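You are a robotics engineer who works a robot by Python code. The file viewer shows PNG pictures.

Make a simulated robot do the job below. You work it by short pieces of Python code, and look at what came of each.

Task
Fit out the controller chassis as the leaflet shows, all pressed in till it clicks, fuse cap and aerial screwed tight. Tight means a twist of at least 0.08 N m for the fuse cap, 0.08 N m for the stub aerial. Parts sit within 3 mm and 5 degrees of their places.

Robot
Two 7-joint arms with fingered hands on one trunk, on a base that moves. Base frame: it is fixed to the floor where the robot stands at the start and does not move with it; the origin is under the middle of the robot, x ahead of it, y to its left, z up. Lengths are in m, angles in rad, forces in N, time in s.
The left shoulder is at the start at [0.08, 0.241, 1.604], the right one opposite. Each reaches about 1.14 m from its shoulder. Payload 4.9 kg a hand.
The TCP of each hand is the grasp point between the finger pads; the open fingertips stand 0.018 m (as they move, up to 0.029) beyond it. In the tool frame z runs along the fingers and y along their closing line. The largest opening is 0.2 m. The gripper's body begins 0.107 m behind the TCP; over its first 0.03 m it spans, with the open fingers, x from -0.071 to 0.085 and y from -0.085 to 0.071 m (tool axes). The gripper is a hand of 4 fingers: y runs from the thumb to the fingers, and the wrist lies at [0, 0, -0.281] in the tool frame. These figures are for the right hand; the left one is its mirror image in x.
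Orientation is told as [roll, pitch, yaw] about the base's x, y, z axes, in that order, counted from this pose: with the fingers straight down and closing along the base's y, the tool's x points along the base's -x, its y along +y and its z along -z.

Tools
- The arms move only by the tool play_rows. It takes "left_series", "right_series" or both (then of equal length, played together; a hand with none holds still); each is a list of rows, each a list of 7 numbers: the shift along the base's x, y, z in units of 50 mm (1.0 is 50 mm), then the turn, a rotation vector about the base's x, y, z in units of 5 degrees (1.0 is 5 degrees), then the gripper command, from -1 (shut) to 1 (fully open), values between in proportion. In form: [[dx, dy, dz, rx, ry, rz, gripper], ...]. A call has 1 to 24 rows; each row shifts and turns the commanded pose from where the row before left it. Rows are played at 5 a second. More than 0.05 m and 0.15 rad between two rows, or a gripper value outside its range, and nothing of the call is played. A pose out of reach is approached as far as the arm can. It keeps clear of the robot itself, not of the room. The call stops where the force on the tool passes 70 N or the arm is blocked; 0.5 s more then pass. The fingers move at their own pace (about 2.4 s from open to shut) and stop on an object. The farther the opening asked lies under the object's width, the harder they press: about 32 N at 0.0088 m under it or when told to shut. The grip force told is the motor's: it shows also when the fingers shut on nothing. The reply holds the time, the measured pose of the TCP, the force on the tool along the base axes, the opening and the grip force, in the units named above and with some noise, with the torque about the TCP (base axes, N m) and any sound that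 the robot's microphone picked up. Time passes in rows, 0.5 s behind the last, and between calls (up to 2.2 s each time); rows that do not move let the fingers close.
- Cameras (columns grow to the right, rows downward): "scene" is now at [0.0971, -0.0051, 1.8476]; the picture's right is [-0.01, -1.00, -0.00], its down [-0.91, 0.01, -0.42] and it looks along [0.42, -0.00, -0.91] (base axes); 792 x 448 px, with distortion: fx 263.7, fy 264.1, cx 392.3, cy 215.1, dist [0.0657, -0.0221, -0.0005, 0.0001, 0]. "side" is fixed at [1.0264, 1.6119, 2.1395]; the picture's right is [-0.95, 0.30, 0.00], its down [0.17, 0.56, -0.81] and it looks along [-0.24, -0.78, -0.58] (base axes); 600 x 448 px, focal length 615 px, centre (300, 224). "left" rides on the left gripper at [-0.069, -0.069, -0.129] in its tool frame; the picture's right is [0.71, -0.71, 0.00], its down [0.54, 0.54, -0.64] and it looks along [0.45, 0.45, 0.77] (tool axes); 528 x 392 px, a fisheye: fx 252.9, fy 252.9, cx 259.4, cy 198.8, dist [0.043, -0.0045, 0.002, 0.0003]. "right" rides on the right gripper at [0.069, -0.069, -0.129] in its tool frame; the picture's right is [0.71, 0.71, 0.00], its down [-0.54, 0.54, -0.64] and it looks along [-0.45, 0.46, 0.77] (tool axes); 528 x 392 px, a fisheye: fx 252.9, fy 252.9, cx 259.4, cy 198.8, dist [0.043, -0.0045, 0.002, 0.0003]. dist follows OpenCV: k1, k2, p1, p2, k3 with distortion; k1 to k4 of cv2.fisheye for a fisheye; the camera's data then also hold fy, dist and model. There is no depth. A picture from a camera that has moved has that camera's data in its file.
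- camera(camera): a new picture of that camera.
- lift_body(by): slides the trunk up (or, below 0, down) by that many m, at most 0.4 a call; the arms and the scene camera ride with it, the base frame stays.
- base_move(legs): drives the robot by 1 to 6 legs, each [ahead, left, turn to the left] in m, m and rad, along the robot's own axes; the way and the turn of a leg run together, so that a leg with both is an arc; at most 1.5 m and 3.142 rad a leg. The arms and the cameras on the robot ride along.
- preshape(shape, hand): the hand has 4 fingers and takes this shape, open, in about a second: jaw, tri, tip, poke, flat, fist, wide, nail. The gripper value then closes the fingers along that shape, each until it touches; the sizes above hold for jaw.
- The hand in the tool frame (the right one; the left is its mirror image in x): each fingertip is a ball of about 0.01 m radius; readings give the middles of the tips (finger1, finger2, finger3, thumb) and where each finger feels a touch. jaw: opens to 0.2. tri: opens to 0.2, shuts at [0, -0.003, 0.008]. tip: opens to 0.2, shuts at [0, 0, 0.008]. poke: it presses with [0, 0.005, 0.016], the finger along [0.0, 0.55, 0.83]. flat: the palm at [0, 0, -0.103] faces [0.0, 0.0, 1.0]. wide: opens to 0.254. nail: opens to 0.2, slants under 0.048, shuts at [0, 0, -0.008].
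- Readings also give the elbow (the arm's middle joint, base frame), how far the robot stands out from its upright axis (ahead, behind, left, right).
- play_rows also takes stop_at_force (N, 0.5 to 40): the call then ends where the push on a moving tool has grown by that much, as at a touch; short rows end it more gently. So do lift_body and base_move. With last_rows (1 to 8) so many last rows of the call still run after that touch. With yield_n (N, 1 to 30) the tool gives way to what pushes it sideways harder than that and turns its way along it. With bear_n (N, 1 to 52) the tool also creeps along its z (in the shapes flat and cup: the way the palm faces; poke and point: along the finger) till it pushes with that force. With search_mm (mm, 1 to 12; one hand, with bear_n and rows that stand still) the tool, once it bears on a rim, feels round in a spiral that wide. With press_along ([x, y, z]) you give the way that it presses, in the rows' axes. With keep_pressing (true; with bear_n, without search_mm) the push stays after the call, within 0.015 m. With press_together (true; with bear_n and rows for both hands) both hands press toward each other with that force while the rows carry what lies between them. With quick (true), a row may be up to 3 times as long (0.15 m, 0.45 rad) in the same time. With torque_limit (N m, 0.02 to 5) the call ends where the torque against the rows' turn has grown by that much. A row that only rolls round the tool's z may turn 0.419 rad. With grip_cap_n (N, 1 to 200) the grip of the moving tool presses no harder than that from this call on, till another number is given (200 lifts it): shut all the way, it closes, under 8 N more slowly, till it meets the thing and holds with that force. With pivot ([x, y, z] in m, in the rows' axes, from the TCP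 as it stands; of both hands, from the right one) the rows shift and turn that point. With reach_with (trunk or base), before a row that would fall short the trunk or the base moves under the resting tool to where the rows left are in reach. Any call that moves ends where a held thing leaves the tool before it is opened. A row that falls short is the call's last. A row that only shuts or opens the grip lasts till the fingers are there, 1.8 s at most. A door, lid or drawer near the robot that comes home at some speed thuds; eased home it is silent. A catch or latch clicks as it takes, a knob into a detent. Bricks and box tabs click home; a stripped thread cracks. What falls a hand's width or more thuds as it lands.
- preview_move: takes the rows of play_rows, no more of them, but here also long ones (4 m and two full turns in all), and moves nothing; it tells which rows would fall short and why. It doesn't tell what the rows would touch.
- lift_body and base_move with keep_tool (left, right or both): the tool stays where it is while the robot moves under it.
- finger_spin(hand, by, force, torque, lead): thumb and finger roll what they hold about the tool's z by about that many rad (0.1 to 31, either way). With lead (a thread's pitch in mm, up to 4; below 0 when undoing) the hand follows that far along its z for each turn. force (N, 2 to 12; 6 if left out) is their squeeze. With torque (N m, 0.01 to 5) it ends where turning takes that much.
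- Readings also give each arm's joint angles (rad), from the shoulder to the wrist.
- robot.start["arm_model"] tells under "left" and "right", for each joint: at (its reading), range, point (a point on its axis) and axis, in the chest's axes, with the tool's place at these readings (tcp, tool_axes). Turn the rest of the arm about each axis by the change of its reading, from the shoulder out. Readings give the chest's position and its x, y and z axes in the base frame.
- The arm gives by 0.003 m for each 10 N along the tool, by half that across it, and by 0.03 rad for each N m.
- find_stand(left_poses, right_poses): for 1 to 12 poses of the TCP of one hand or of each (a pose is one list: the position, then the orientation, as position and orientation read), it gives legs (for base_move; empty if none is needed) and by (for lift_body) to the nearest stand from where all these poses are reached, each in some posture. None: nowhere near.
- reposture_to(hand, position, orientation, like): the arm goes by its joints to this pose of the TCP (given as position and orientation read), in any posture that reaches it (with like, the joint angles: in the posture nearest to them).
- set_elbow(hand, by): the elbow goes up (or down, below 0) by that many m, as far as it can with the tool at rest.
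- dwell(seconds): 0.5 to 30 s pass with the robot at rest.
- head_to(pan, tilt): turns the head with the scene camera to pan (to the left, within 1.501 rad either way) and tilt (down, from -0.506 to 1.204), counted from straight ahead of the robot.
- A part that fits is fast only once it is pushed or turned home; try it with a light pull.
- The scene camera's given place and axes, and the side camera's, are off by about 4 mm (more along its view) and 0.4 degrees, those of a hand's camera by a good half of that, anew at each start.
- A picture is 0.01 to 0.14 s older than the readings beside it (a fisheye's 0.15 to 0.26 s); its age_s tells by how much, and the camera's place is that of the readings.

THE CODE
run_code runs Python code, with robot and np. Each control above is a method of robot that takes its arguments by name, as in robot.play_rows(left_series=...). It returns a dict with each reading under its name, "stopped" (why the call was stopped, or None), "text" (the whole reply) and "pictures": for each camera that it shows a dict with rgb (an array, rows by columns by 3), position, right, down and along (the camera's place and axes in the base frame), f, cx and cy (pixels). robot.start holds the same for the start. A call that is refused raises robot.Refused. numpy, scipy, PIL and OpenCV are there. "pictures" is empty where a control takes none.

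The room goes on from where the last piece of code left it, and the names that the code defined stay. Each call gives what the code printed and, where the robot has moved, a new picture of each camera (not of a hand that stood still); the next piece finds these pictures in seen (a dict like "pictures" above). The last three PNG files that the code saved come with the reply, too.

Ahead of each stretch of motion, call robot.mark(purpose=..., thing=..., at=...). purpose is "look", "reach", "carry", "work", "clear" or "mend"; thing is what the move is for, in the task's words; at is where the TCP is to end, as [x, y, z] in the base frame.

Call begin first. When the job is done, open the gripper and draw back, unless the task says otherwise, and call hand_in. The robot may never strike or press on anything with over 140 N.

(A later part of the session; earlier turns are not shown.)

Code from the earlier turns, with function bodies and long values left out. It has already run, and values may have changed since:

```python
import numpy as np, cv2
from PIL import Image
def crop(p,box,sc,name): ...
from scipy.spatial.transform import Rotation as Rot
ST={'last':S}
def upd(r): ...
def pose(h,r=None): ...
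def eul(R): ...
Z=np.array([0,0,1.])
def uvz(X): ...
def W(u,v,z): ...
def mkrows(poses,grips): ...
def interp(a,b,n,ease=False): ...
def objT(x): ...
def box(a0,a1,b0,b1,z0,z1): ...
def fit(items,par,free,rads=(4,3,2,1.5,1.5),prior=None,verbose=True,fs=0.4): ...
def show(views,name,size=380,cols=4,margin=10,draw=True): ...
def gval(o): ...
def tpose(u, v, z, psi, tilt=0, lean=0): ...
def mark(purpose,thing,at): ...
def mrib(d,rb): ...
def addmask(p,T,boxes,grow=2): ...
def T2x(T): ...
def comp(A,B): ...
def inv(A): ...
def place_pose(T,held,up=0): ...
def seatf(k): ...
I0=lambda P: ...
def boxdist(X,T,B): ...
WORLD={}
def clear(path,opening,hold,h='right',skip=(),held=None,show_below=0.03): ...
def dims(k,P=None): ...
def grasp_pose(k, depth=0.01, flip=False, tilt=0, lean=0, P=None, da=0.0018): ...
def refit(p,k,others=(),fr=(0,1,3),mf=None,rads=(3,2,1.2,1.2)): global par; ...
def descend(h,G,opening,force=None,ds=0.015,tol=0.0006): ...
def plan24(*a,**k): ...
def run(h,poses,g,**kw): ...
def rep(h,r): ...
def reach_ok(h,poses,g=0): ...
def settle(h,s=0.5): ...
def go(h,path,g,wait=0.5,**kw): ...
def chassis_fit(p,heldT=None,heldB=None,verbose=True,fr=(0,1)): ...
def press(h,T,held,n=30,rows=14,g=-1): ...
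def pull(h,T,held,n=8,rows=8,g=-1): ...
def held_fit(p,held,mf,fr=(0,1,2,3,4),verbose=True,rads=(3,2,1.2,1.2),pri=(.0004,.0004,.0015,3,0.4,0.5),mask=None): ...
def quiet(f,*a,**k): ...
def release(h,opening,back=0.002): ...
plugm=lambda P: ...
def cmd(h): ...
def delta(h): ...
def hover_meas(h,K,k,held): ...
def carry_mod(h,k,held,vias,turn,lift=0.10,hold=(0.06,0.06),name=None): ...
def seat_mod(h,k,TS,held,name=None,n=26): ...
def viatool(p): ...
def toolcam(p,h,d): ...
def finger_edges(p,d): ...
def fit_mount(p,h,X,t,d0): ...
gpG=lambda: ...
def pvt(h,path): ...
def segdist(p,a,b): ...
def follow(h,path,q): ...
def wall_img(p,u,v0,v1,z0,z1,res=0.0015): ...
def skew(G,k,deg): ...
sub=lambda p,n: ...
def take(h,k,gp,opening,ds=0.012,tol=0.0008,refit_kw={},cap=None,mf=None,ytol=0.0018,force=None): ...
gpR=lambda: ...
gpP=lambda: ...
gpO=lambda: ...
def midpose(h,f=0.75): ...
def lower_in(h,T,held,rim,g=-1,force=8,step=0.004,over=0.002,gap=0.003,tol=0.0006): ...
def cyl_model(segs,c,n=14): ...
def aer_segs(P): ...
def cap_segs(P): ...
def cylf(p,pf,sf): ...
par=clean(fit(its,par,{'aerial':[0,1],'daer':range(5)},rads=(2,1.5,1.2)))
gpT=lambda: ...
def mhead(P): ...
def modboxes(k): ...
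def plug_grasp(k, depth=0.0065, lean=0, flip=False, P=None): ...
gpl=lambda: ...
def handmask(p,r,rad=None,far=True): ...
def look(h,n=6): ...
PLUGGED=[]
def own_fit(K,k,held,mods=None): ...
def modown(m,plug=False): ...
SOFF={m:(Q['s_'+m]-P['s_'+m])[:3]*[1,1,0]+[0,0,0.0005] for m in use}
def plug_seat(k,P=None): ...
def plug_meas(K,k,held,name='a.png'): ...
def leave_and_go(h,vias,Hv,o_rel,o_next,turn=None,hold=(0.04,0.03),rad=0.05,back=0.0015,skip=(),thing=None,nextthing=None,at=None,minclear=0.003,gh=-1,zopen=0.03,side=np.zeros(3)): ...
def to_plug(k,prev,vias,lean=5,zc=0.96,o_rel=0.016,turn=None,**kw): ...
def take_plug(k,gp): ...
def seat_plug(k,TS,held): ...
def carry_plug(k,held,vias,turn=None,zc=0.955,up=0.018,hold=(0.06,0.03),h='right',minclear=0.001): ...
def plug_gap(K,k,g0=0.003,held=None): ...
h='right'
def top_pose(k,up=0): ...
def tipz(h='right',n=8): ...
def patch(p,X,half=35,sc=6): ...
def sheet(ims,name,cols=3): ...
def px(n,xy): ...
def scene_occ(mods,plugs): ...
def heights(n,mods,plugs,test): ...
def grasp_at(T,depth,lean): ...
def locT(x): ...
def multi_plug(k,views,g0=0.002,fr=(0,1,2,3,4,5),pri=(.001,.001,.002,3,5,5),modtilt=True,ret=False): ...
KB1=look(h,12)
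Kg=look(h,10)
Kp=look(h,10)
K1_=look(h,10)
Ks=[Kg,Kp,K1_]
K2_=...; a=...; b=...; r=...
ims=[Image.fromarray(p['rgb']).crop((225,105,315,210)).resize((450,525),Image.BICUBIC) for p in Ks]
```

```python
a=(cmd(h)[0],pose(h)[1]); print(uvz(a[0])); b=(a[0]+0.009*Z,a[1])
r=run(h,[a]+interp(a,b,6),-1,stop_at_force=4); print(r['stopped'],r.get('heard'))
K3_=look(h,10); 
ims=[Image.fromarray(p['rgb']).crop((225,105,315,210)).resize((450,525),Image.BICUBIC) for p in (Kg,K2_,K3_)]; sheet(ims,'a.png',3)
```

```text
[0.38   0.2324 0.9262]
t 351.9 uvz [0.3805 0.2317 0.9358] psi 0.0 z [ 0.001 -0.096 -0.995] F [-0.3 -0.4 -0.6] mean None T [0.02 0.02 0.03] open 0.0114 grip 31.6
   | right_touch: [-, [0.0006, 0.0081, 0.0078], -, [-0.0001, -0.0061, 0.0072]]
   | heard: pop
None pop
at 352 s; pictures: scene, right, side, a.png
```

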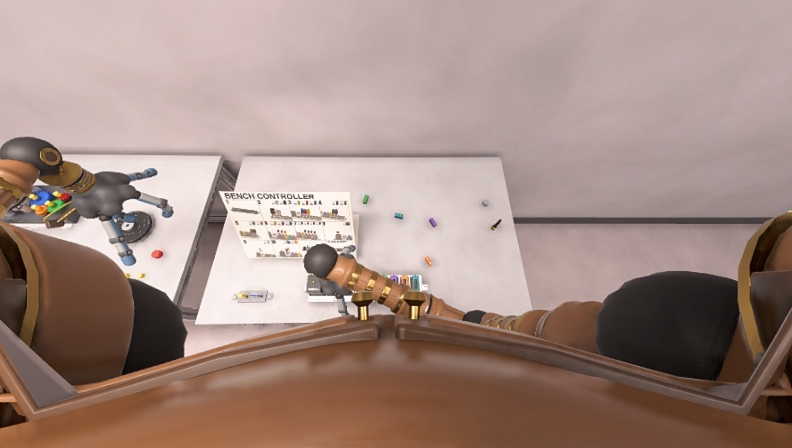

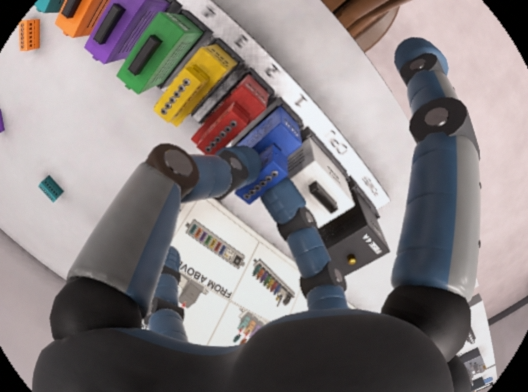

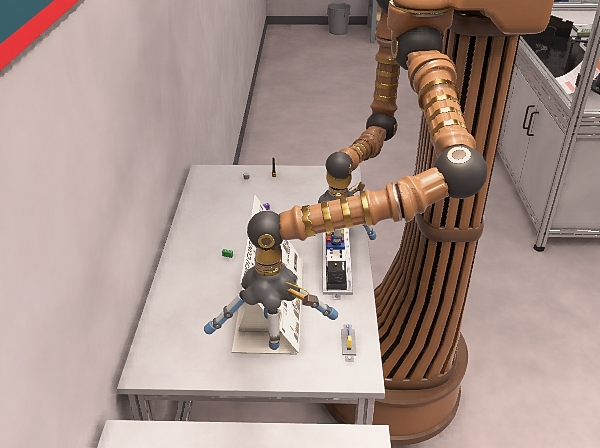

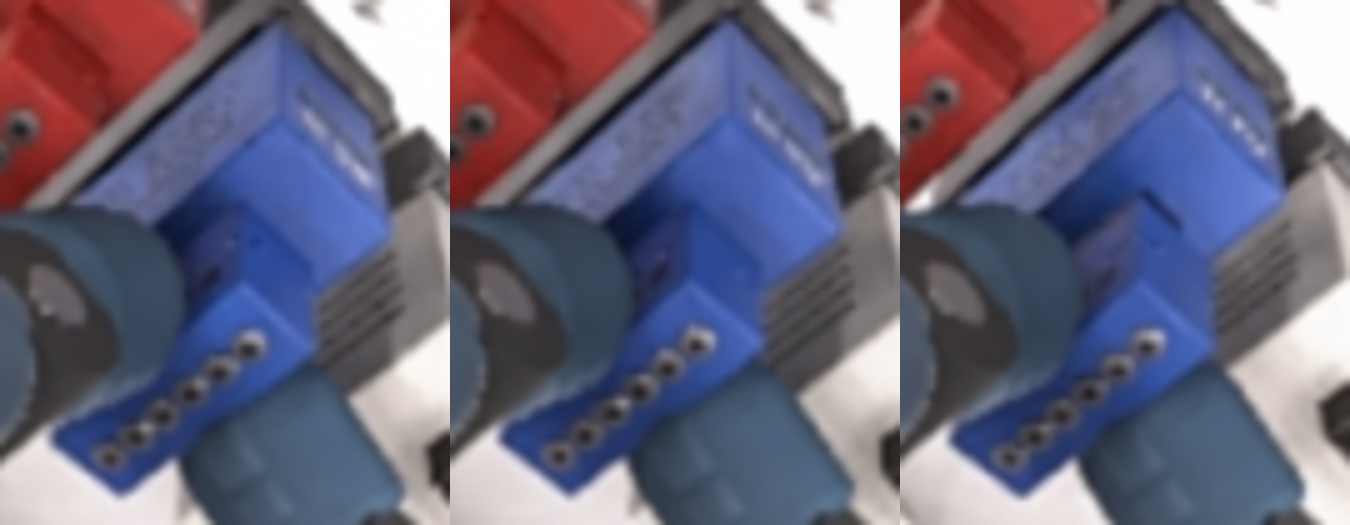

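```python
PLUGGED.remove('p_blue')
K=look(h,14); KB2=K
o,R=plug_seat('p_blue'); Tg=(o+W(-0.0015,-0.0005,0.0026),R)
HELD=comp(inv(Kg['tool']),Tg)
for it in range(2): HELD=held_fit(K,HELD,plugm,pri=(.002,.002,.002,3,4,4),fr=(0,1,2,3,4,5),rads=(4,3,2,1.2,1.2))
print('held',HELD[0],T2x(comp(K['tool'],HELD)))
HELD,TS=plug_meas(K,'p_blue',HELD)
print(ST['last']['right_fingertips'],ST['last']['right_touch'])
```

```text
held [ 0.3796  0.2314  0.9117 -0.0505 -0.1146 -0.0001] change [ 0.0004  0.      0.0003  0.468  -0.8627  0.9812] [(70, 0.25)]
held [ 0.38    0.2314  0.912   0.4174 -0.9773  0.9811] change [-0.0001 -0.0002  0.0001  0.2325 -0.5949  0.2396] [(70, 0.23)]
held [0.0006 0.0018 0.0237] [ 0.3799  0.2312  0.9121  0.6499 -1.5722  1.2207]
held [ 0.3799  0.2312  0.9121  0.6499 -1.5722  1.2207] change [-0.     -0.      0.      0.0808 -0.0233  0.0153] [(70, 0.22)]
modules shift [0.0004 0.0014] [(333, 0.34)] own [0.0002 0.0014] [(27, 0.16)] plug-seat [-0.0007 -0.0026  0.0154  0.7812 -1.5955  1.236 ]
[[0.1171, 0.0, 0.0062], [0.0011, 0.0138, 0.0067], [-0.1159, 0.0001, 0.0059], [-0.0007, -0.0127, 0.0068]] [None, [0.0006, 0.0081, 0.0078], None, [-0.0001, -0.0061, 0.0072]]
at 352 s; pictures: a.png
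```

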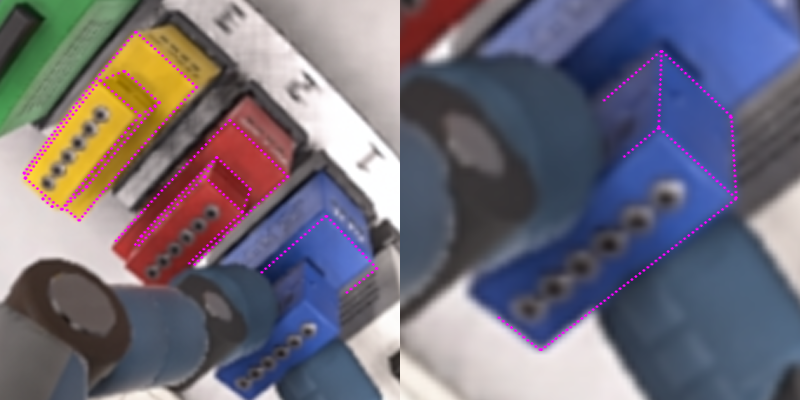

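```python
def modfit(p,m,tool=None,plug=True,fr=(0,1),draw=False):
    p=dict(p); 
    if tool is not None: p['tool']=tool
    T0=plug_seat('p_'+m); P=dict(par); x0=T2x((T0[0]-par['dmod'][2]*Z,T0[1])); P['h']=x0.copy()
    pm=addmask(viatool(p),comp(p['tool'],HELD),modboxes('p_blue'),2)
    def mmod(P):
        e,bx=mrib(P['dmod'],P['drib']); pb=plugm(P)[1][0]+[0,0,P['dmod'][2]+0.002]
        return [(a,b) for a,b in e if max(a[2],b[2])>0.03],bx+([pb] if m!='blue' else [])+[box(-0.033,0.033,-0.3,0.3,0,0.0205)]
    q=fit([(pm,lambda P:objT(P['h']),mmod)],P,{'h':list(fr)},rads=(4,3,2,1.2),verbose=False)
    return ((q['h']-x0)[list(fr)]*1e3).round(1),q['_res'],(pm,[(objT(q['h']),mmod(q))])
vs=[]
for n in ['KB1','Kg','Kp','K1_','K2_','K3_','KB2']:
    p=globals()[n]; print(n,uvz(p['tool'][0]),eul(p['tool'][1]) if False else np.degrees(Rot.from_matrix(p['tool'][1]@tpose(0,0,0,0)[1].T).as_rotvec()).round(2),[ (m,)+modfit(p,m)[:2] for m in ('blue','red','yellow')])
    vs.append(modfit(p,'blue')[2])
show(vs,'a.png',380,margin=8)
```

```text
KB1 [0.3823 0.233  0.9441] [-5.23  1.71  0.02] [('blue', array([-1.9, -0.9]), [(53, 0.2)]), ('red', array([-1.4,  1.8]), [(92, 0.27)]), ('yellow', array([-0.1,  1.7]), [(108, 0.29)])]
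Kg [0.3797 0.2322 0.9234] [-5.12  1.67  0.02] [('blue', array([-1.6, -0.8]), [(54, 0.26)]), ('red', array([-2.4,  1.6]), [(86, 0.25)]), ('yellow', array([-0.8,  1.3]), [(118, 0.34)])]
Kp [0.3813 0.2326 0.9187] [-5.16  1.56  0.01] [('blue', array([-1.7, -1. ]), [(51, 0.27)]), ('red', array([-1.3, -0.3]), [(71, 0.19)]), ('yellow', array([0.8, 1. ]), [(112, 0.32)])]
K1_ [0.3801 0.2326 0.9182] [-5.12  1.67  0.02] [('blue', array([-1. , -1.1]), [(53, 0.31)]), ('red', array([-2.7, -0.5]), [(75, 0.21)]), ('yellow', array([-0.8,  1.2]), [(111, 0.27)])]
K2_ [0.3821 0.2322 0.9246] [-5.12  1.67  0.02] [('blue', array([-0.5, -0.8]), [(55, 0.26)]), ('red', array([-0.7,  1.7]), [(81, 0.21)]), ('yellow', array([-0.3,  1.5]), [(113, 0.33)])]
K3_ [0.3805 0.2317 0.9358] [-5.23  1.71  0.02] [('blue', array([-1.8, -1. ]), [(55, 0.25)]), ('red', array([-1.3,  1.6]), [(89, 0.22)]), ('yellow', array([0.2, 1.5]), [(115, 0.24)])]
KB2 [0.3805 0.2317 0.9358] [-5.23  1.71  0.02] [('blue', array([-1.8, -1.1]), [(53, 0.23)]), ('red', array([-1.4,  1.6]), [(87, 0.22)]), ('yellow', array([0.2, 1.5]), [(117, 0.25)])]
at 352 s; pictures: a.png
```

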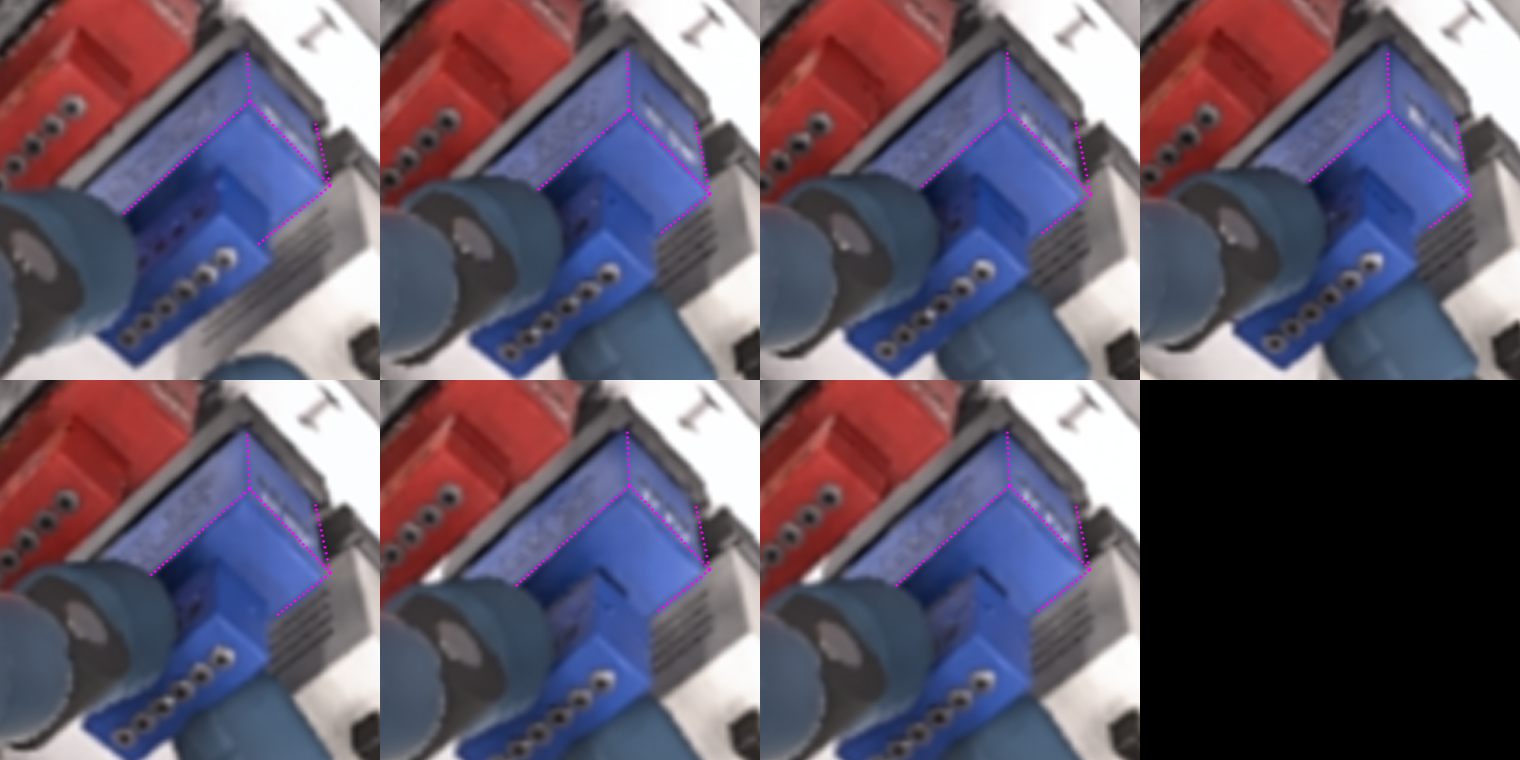

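```python
x=T2x(plug_seat('p_blue'))+np.array([-0.0016,-0.0009,0,0,0,0]); x[4]=0; x[5]=-0.5; TS=objT(x)
m=pose(h); c=cmd(h); print('meas-cmd',uvz(m[0]-c[0]))
P1=place_pose(TS,HELD,0.011); P2=place_pose(TS,HELD,-0.002)
a=m
mark('mend','blue plug',place_pose(TS,HELD)[0])
r=run(h,[a]+interp(a,P1,2)+[P1],-1)
def st(lbl=''):
    r=ST['last']; print(lbl,'cmd z %.4f meas z %.4f'%(cmd(h)[0][2],pose(h)[0][2]),'gap %.1f'%((T2x(comp(pose(h),HELD))-T2x(TS))[2]*1e3),'F',uvz(np.array(r['right_contact_force'])).round(1),r.get('heard'),r['stopped'])
st()
r=run(h,[P1]+interp(P1,P2,9),-1,stop_at_force=2.5); st()
K4_=look(h,8)
ims=[Image.fromarray(p['rgb']).crop((225,105,315,210)).resize((450,525),Image.BICUBIC) for p in (Kg,Kp,K4_)]; sheet(ims,'a.png',3)
```

```text
meas-cmd [ 0.0005 -0.0007  0.0006]
t 352.7 uvz [0.3789 0.2323 0.9322] psi -0.8 z [ 0.027 -0.07  -0.997] F [-0.9  0.8  0.2] mean None T [ 0.02  0.02 -0.02] open 0.0114 grip 31.4
   | right_touch: [-, [0.0004, 0.0073, 0.0069], -, [-0.0001, -0.0066, 0.0078]]
 cmd z 0.9309 meas z 0.9322 gap 11.8 F [-0.9  0.8  0.2] None None
t 354.2 uvz [0.3796 0.2329 0.9277] psi -0.8 z [ 0.027 -0.07  -0.997] F [ 0.4  0.4 -0.4] mean None T [ 0.01 -0.05  0.03] open 0.0114 grip 32.3
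   | right_touch: [-, [0.0016, 0.0085, 0.0072], -, [0.0004, -0.0067, 0.0074]]
   | stopped in row 5 (right hand): the force on the tool changed by as much as was asked; the commanded pose now lies on the row's line, as far along as the tool got
 cmd z 0.9259 meas z 0.9277 gap 7.3 F [ 0.4  0.4 -0.4] None stopped in row 5 (right hand): the force on the tool changed by as much as was asked; the commanded pose now lies on the row's line, as far along as the tool got
at 354 s; pictures: scene, right, side, a.png
```

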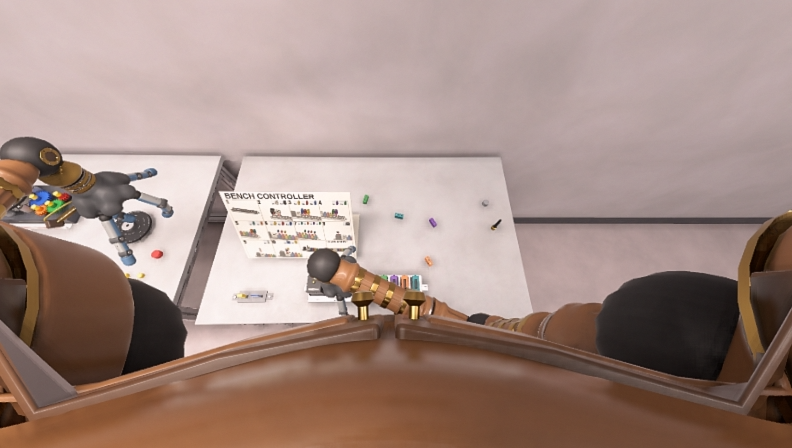

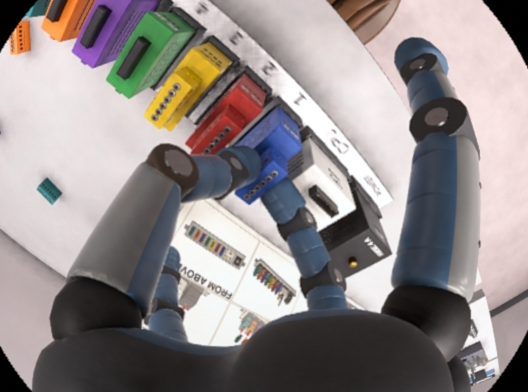

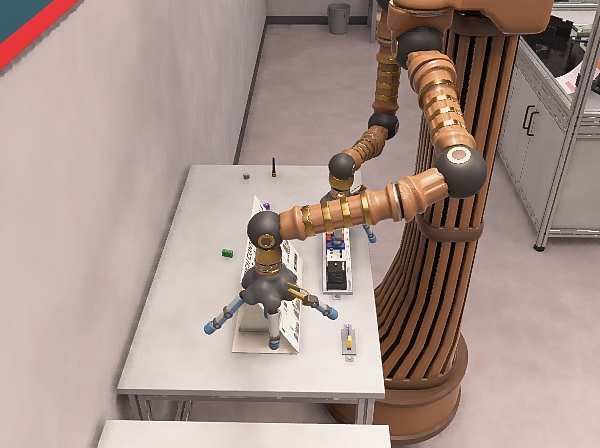

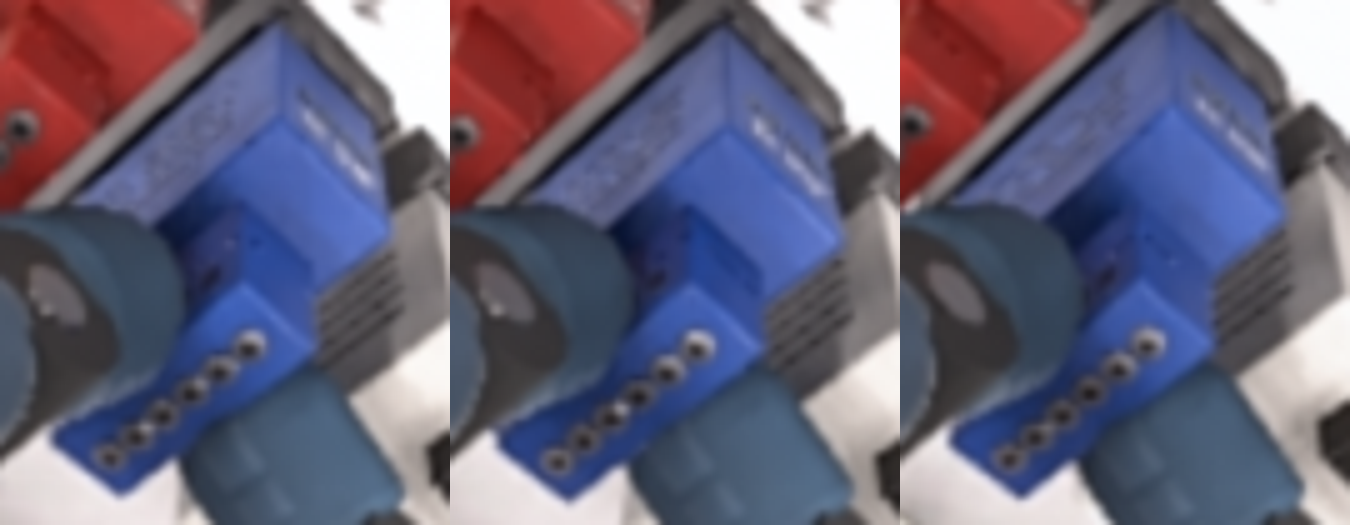

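```python
def step(dz,n=2):
    a=(cmd(h)[0],pose(h)[1]); b=(a[0]+dz*Z,a[1]); rows=mkrows([a,b]+[b]*n,-1)
    r=robot.play_rows(right_series=rows); upd(r)
    F=uvz(np.array(r.get('right_mean force',r['right_contact_force'])))
    print('cmd z %.4f meas z %.4f'%(cmd(h)[0][2],pose(h)[0][2]),'gap %.1f'%((T2x(comp(pose(h),HELD))-T2x(TS))[2]*1e3),'F',F.round(1),'T',r['right_torque'],r.get('heard'),r['stopped'],[t[2] for t in r['right_fingertips'][1::2]])
    return F,r
LOG=[]
for i in range(7):
    F,r=step(-0.0025); LOG.append(look(h,6))
    if r.get('heard') or F[2]>17: break
ims=[Image.fromarray(p['rgb']).crop((225,105,315,210)).resize((360,420),Image.BICUBIC) for p in LOG]; sheet(ims,'a.png',4)
```

```text
cmd z 0.9239 meas z 0.9259 gap 5.5 F [0.3 0.3 6. ] T [0.0, 0.01, 0.0] None None [0.0067, 0.0068]
cmd z 0.9209 meas z 0.9235 gap 3.1 F [ 0.7 -1.2  8. ] T [-0.01, -0.03, -0.02] None None [0.0067, 0.0068]
cmd z 0.9188 meas z 0.9237 gap 3.3 F [ 1.  -0.8 10. ] T [-0.05, -0.03, -0.03] None None [0.0065, 0.0068]
cmd z 0.9158 meas z 0.9196 gap -0.8 F [1.8 0.2 8.4] T [0.04, -0.05, -0.01] snap None [0.0065, 0.0068]
at 357 s; pictures: scene, right, side, a.png
```

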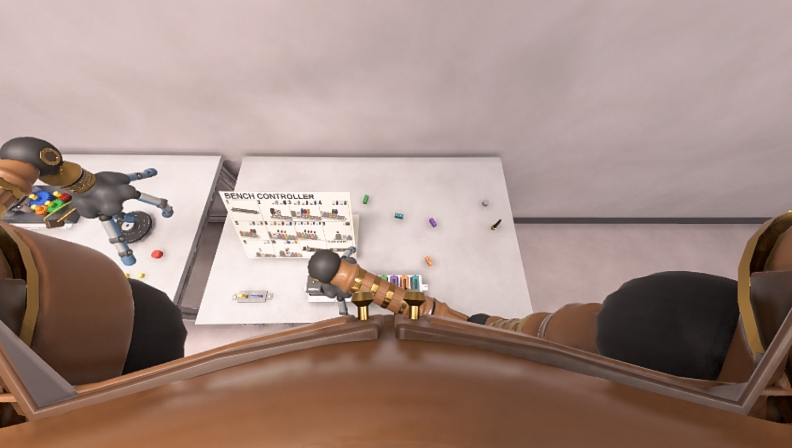

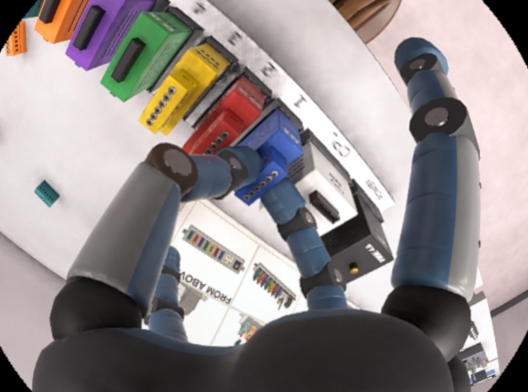

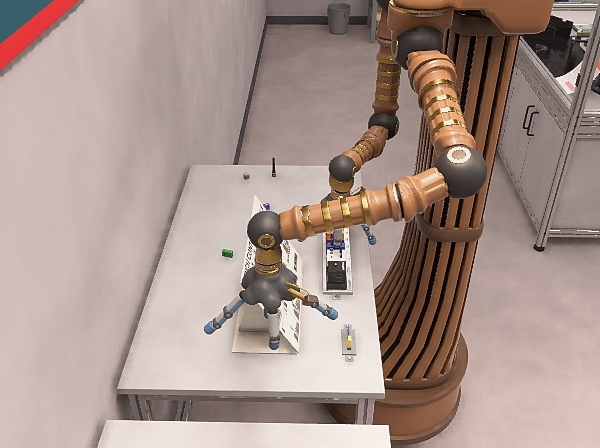

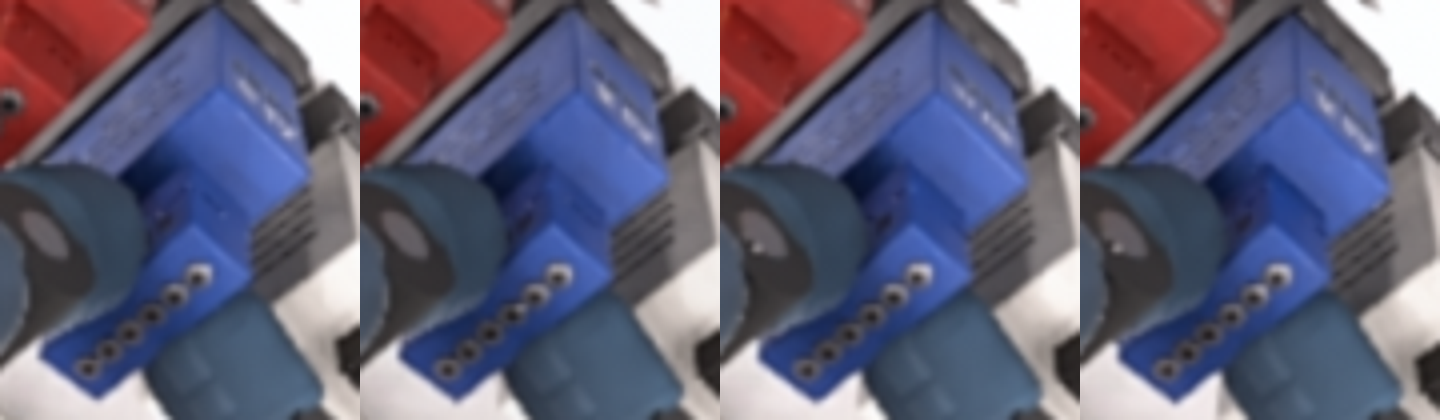

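```python
LOG=[look(h,6)]
F,r=step(0.003); LOG.append(look(h,6))
for i in range(3):
    if F[2]<-3.2 or r.get('heard'): break
    F,r=step(0.0012); LOG.append(look(h,6))
ims=[Image.fromarray(p['rgb']).crop((205,85,315,210)).resize((352,400),Image.BICUBIC) for p in LOG]; sheet(ims,'a.png',5)
print(r['right_touch'])
```

```text
cmd z 0.9188 meas z 0.9198 gap -0.6 F [ 1.  -0.5  3.9] T [0.0, -0.03, -0.02] None None [0.0065, 0.0068]
cmd z 0.9204 meas z 0.9200 gap -0.4 F [ 2.4 -0.7  1.8] T [0.0, -0.06, -0.01] None None [0.0065, 0.0068]
cmd z 0.9218 meas z 0.9201 gap -0.3 F [ 0.5 -0.5 -1. ] T [0.01, -0.02, -0.02] None None [0.0065, 0.0068]
cmd z 0.9229 meas z 0.9213 gap 0.9 F [ 0.5  1.6 -6.1] T [0.0, -0.05, -0.03] None None [0.0065, 0.0068]
[None, [0.002, 0.0068, 0.0068], None, [0.0002, -0.0071, 0.0057]]
at 360 s; pictures: scene, side, a.png
```

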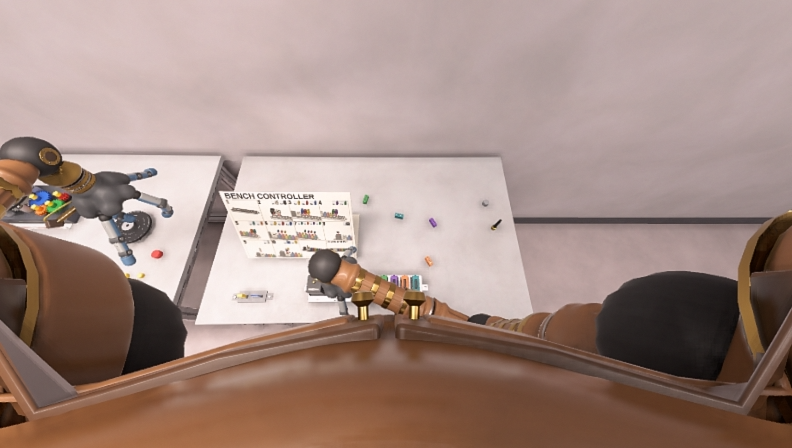

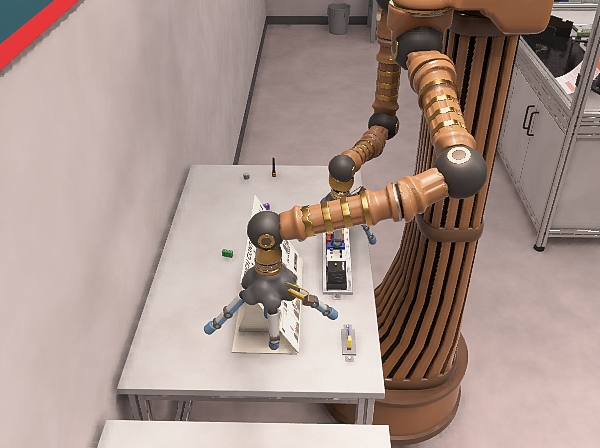

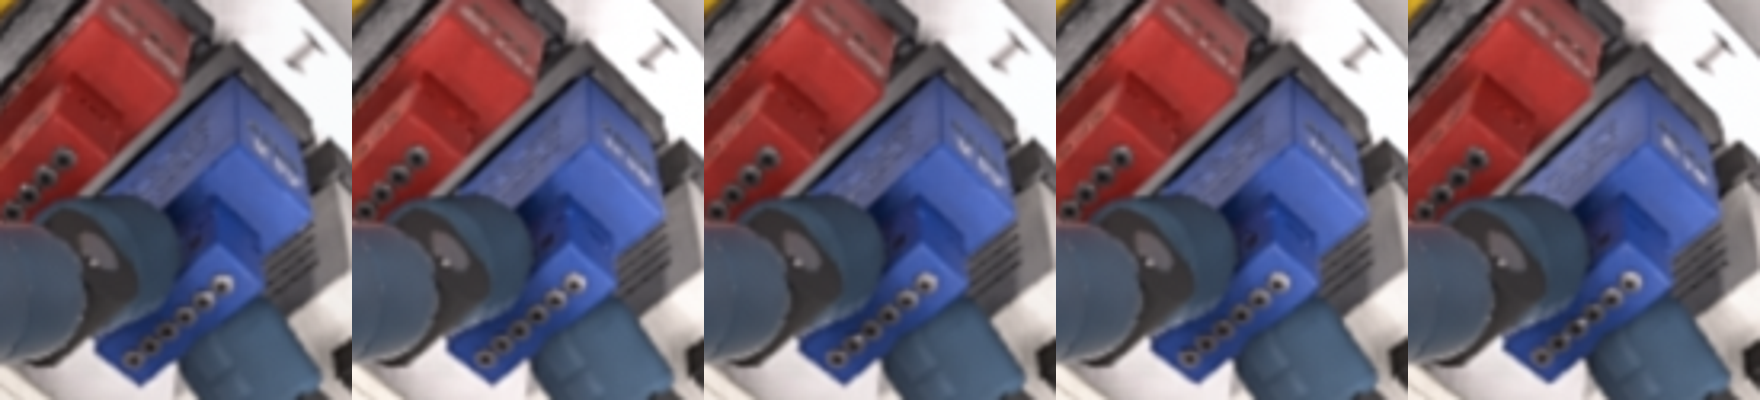

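```python
PLUGGED.append('p_blue'); SOFF['blue']=np.array([-0.001,-0.0009,0.0002]); SOFF['red']=np.array([-0.0008,-0.0006,0.0002]); SOFF['yellow']=np.array([-0.0002,0.0003,0.0002])
for k in ('p_blue','p_red','p_yellow'): WORLD[k]=(plug_seat(k),modboxes(k))
G=grasp_at(plug_seat('p_red'),0.0035,0); G=(G[0]+W(0,-0.0003,0),G[1]); print(uvz(G[0]))
clear([G],0.016,False,skip=['p_red'],show_below=0.01); clear([(G[0]-0.0015*Z,G[1])],0.008,True,skip=['p_red'],show_below=0.01)
Hv=(G[0]+0.017*Z,G[1])
a=(cmd(h)[0],pose(h)[1]); b=(a[0]-0.0018*Z,a[1])
mark('clear','blue plug',b[0]+0.022*Z)
r=run(h,[a,b,b],[-1,gval(0.0165)]); print(r.get('heard'))
a=(cmd(h)[0],pose(h)[1]); I=interp(a,Hv,4)
path=[a,(a[0]+0.011*Z,a[1]),(W(*uvz(a[0])[:2],0.943)+W(0,-0.003,0),I[0][1]),(W(0.3795,0.212,0.946),I[2][1]),(Hv[0]+W(0,0.003,0.002),Hv[1]),Hv,Hv]
clear(path[2:],0.0165,False,show_below=0.02)
mark('mend','red plug',G[0])
r=run(h,path,gval(0.0165)); K=settle(h); KR4=K; print(uvz(pose(h)[0]),uvz(cmd(h)[0]),ST['last']['right_fingertips'])
v=[]
for k in ('p_blue','p_red','p_yellow'): v+=multi_plug(k,[K],g0=0.0,fr=(0,1,3,4,5))
show(v,'a.png',400,margin=8)
```

```text
[0.3792 0.1934 0.9219]
clear: {'p_yellow': -0.0017, 'p_blue': -0.0009, 'red': 0.0066, 'yellow': 0.0083, 'blue': 0.0099}
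clear: {'p_yellow': 0.0002, 'p_blue': 0.0013, 'red': 0.0025, 'yellow': 0.0098}
t 361.0 uvz [0.3782 0.2315 0.9212] psi -0.7 z [ 0.027 -0.068 -0.997] F [0.2 0.3 0.6] mean None T [0.   0.   0.04] open 0.0158 grip 0.1
   | right_touch: [-, [0.0, 0.0069, 0.0081], -, [0.0005, -0.0068, 0.0071]]
None
clear: {'p_red': 0.0075, 'p_blue': 0.0078, 'p_yellow': 0.0079}
t 362.6 uvz [0.3796 0.1932 0.9384] psi -0.1 z [ 0.003  0.003 -1.   ] F [ 0.5 -0.6 -0.1] mean None T [ 0.02  0.03 -0.01] open 0.0161 grip 0.1
[0.3794 0.1934 0.9383] [0.3788 0.1936 0.9392] [[0.1401, -0.0008, -0.0078], [-0.0005, 0.0186, 0.0083], [-0.1437, -0.0003, -0.0108], [0.0002, -0.018, 0.0083]]
p_blue a,b,gap [-0.2  0.3  0. ] yaw,lean(right+),pitch [-0.5 -2.  -1. ] [(60, 0.32)] mod shift [array([0.4, 0.5])]
p_red a,b,gap [0.5 0.3 0. ] yaw,lean(right+),pitch [ 0.3 -3.   2.9] [(65, 0.28)] mod shift [array([-0.5, -0.1])]
p_yellow a,b,gap [0.3 0.1 0. ] yaw,lean(right+),pitch [0.5 0.8 1. ] [(81, 0.19)] mod shift [array([0.3, 0.1])]
at 363 s; pictures: scene, right, side, a.png
```

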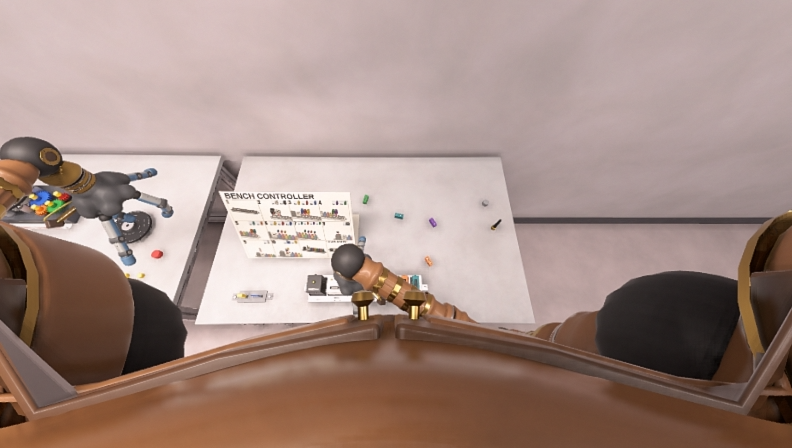

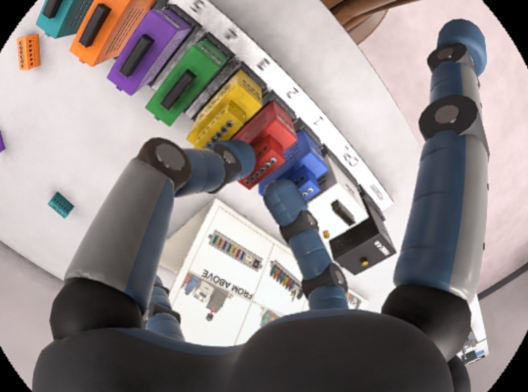

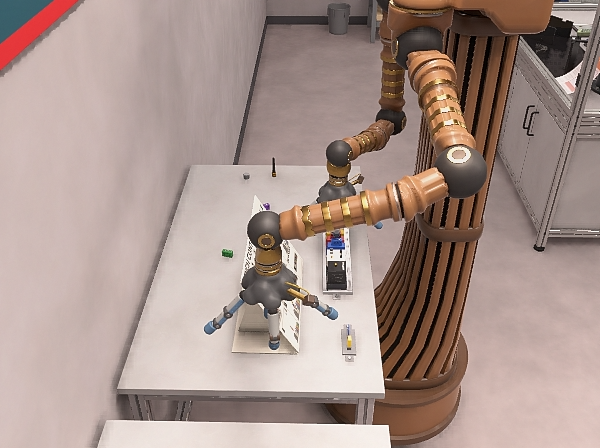

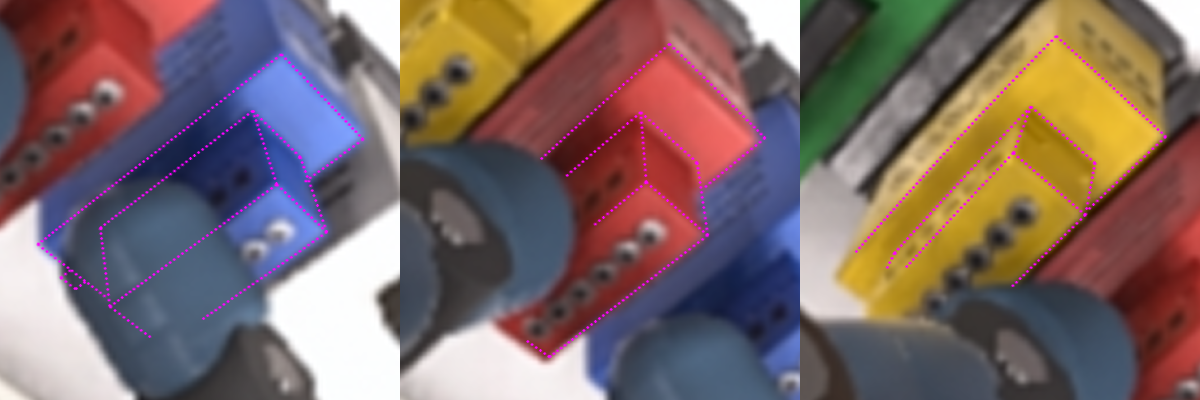

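```python
a=(cmd(h)[0],pose(h)[1]); b=(np.r_[a[0][:2],0.923]+W(0.0003,0,0),a[1])
r=run(h,[a]+interp(a,b,4),gval(0.0165),stop_at_force=3)
if not r['stopped']:
    a=pose(h); r=run(h,[a,a,a],-1); print(r['right_fingertips'])
    Kg=look(h,10); multi_plug('p_red',[Kg],g0=0.0,fr=(0,1,3,4,5)); multi_plug('p_red',[Kg],g0=0.003,fr=(0,1,3,4,5))
    crop(Kg,(195,85,335,215),6,'a.png')
```

```text
t 364.6 uvz [0.3795 0.1943 0.9261] psi -0.1 z [ 0.003  0.003 -1.   ] F [ 1.1 -1.2  2. ] mean None T [-0.01  0.01 -0.01] open 0.017 grip 0.0
   | right_touch: [-, [0.0004, 0.031, 0.0078], -, -]
   | stopped in row 4 (right hand): the force on the tool changed by as much as was asked; the commanded pose now lies on the row's line, as far along as the tool got
at 365 s; pictures: scene, right, side
```

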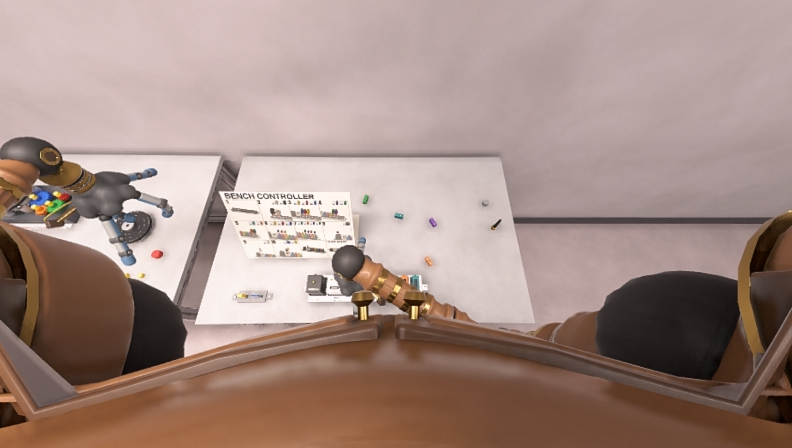

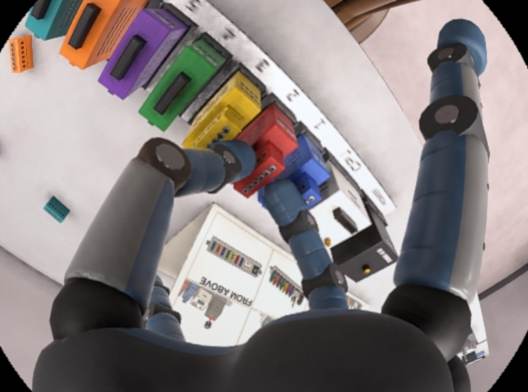

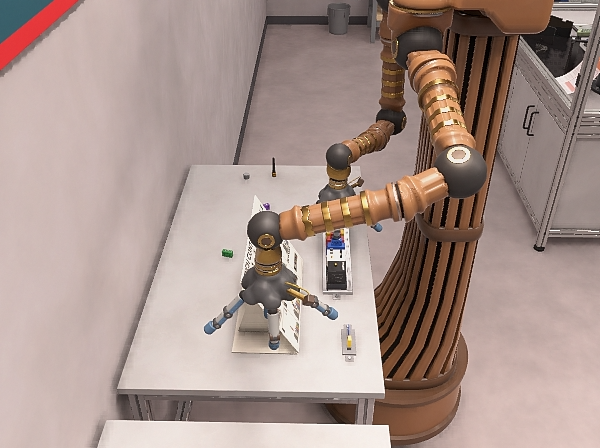

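```python
K=look(h,12); KR5=K
v=multi_plug('p_red',[KB1,KB2,KR4,KR5],g0=0.002,pri=(.001,.001,.004,3,5,5))
multi_plug('p_red',[KB1,KB2,KR4,KR5],g0=0.0,pri=(.001,.001,.004,3,5,5))
v2=multi_plug('p_yellow',[KB1,KB2,KR4,KR5],g0=0.001,pri=(.001,.001,.004,3,5,5))
show(v+v2,'a.png',380,margin=8); print(uvz(cmd(h)[0]),ST['last']['right_fingertips'])
```

```text
p_red a,b,gap [ 1.  -0.3  1.4] yaw,lean(right+),pitch [-0.2 -2.9  1. ] [(90, 0.41), (88, 0.24), (71, 0.26), (69, 0.52)] mod shift [array([-0.4,  0.3]), array([-0.3, -0. ]), array([-0.5, -0.1]), array([-1.1, -0.7])]
p_red a,b,gap [ 1.1 -0.3  1.2] yaw,lean(right+),pitch [-0.1 -3.   1.1] [(89, 0.44), (88, 0.22), (70, 0.27), (69, 0.5)] mod shift [array([-0.4,  0.3]), array([-0.3, -0. ]), array([-0.5, -0.1]), array([-1.1, -0.7])]
p_yellow a,b,gap [-0.  -0.   1.9] yaw,lean(right+),pitch [0.2 1.8 0.3] [(110, 0.31), (114, 0.36), (82, 0.2), (73, 0.35)] mod shift [array([-0.1,  0.3]), array([0.2, 0.1]), array([0.3, 0.1]), array([ 0. , -0.4])]
[0.3795 0.1939 0.9272] [[0.1401, -0.0008, -0.0078], [0.0001, 0.0169, 0.0073], [-0.1437, -0.0003, -0.0108], [0.0002, -0.018, 0.0083]]
at 365 s; pictures: scene, side, a.png
```

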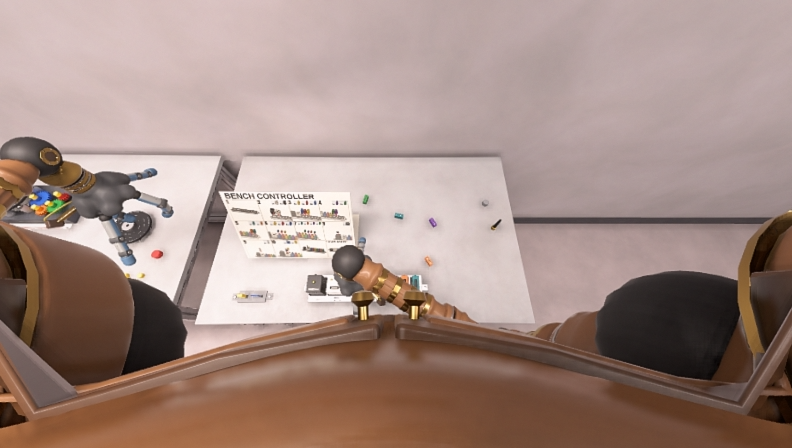

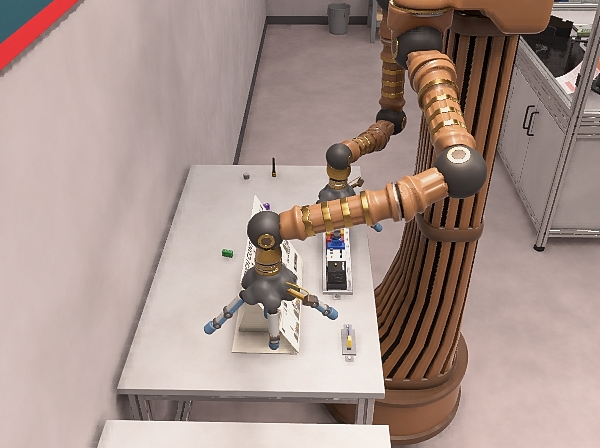

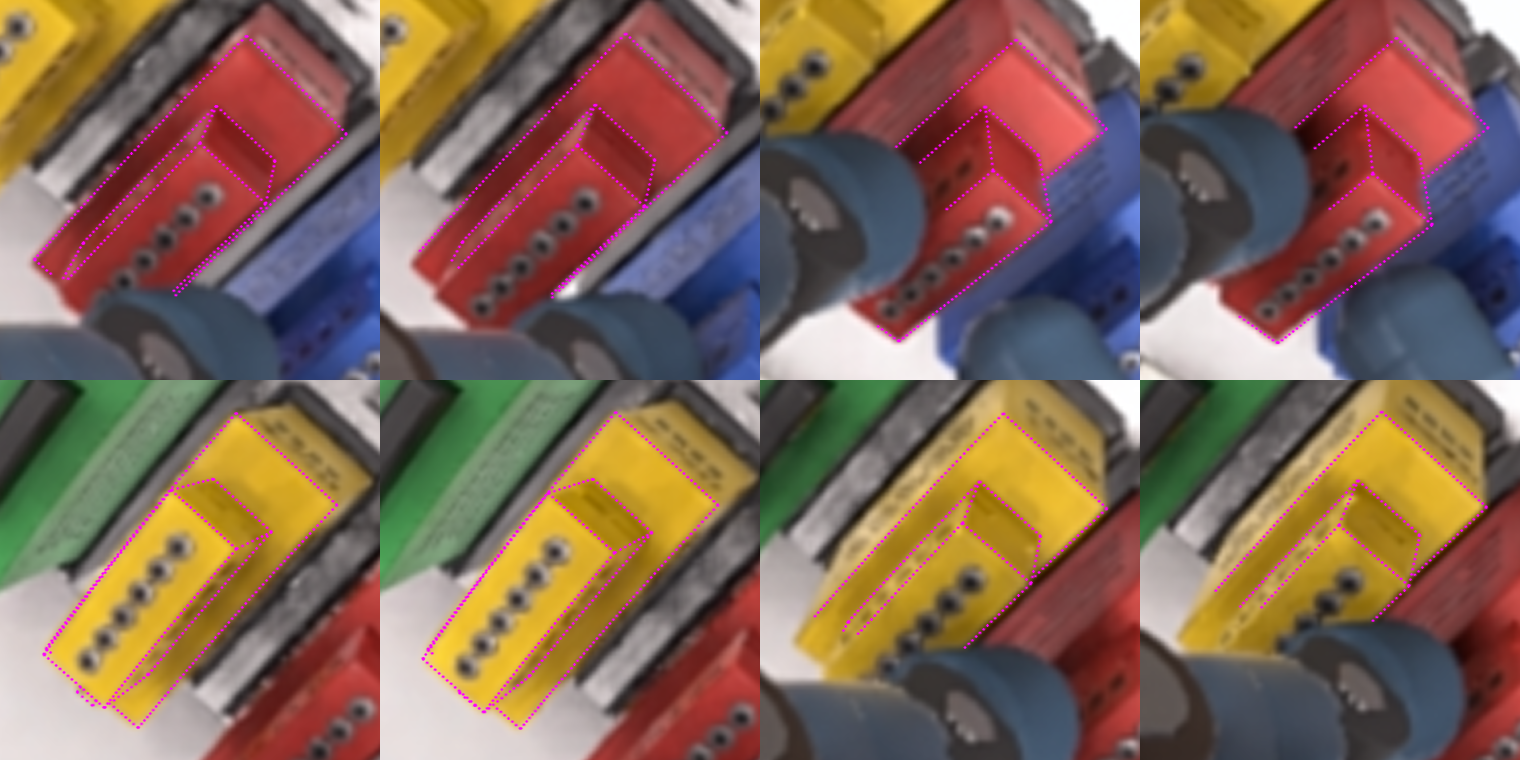

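```python
a=(cmd(h)[0],pose(h)[1]); b=(a[0]-0.0042*Z+W(0,-0.0003,0),a[1])
r=run(h,[a,a]+interp(a,b,2)+[b,b,b],[gval(0.0133)]*4+[-1,-1]); print(r['right_fingertips'],r.get('heard'))
Kg=look(h,10); multi_plug('p_red',[Kg],g0=0.001,fr=(0,1,3,4,5))
crop(Kg,(195,85,335,215),6,'a.png'); print(uvz(cmd(h)[0]))
```

```text
t 366.3 uvz [0.3797 0.194  0.9254] psi -0.1 z [ 0.003  0.005 -1.   ] F [-0.8  0.4  4.7] mean [-0.9  0.2  4.7] T [ 0.04 -0.03 -0.04] open 0.0165 grip 31.7
   | right_touch: [-, [0.0003, 0.0069, 0.0074], -, [0.0006, -0.0074, 0.0071]]
[[0.126, -0.0001, 0.0016], [0.0001, 0.0128, 0.005], [-0.127, 0.0004, 0.0028], [-0.0004, -0.014, 0.0062]] None
p_red a,b,gap [ 0.6 -0.1  1. ] yaw,lean(right+),pitch [ 0.6 -0.6  2.6] [(61, 0.54)] mod shift [array([-0.5,  0.3])]
[0.379  0.1935 0.9229]
at 366 s; pictures: scene, side, a.png
```

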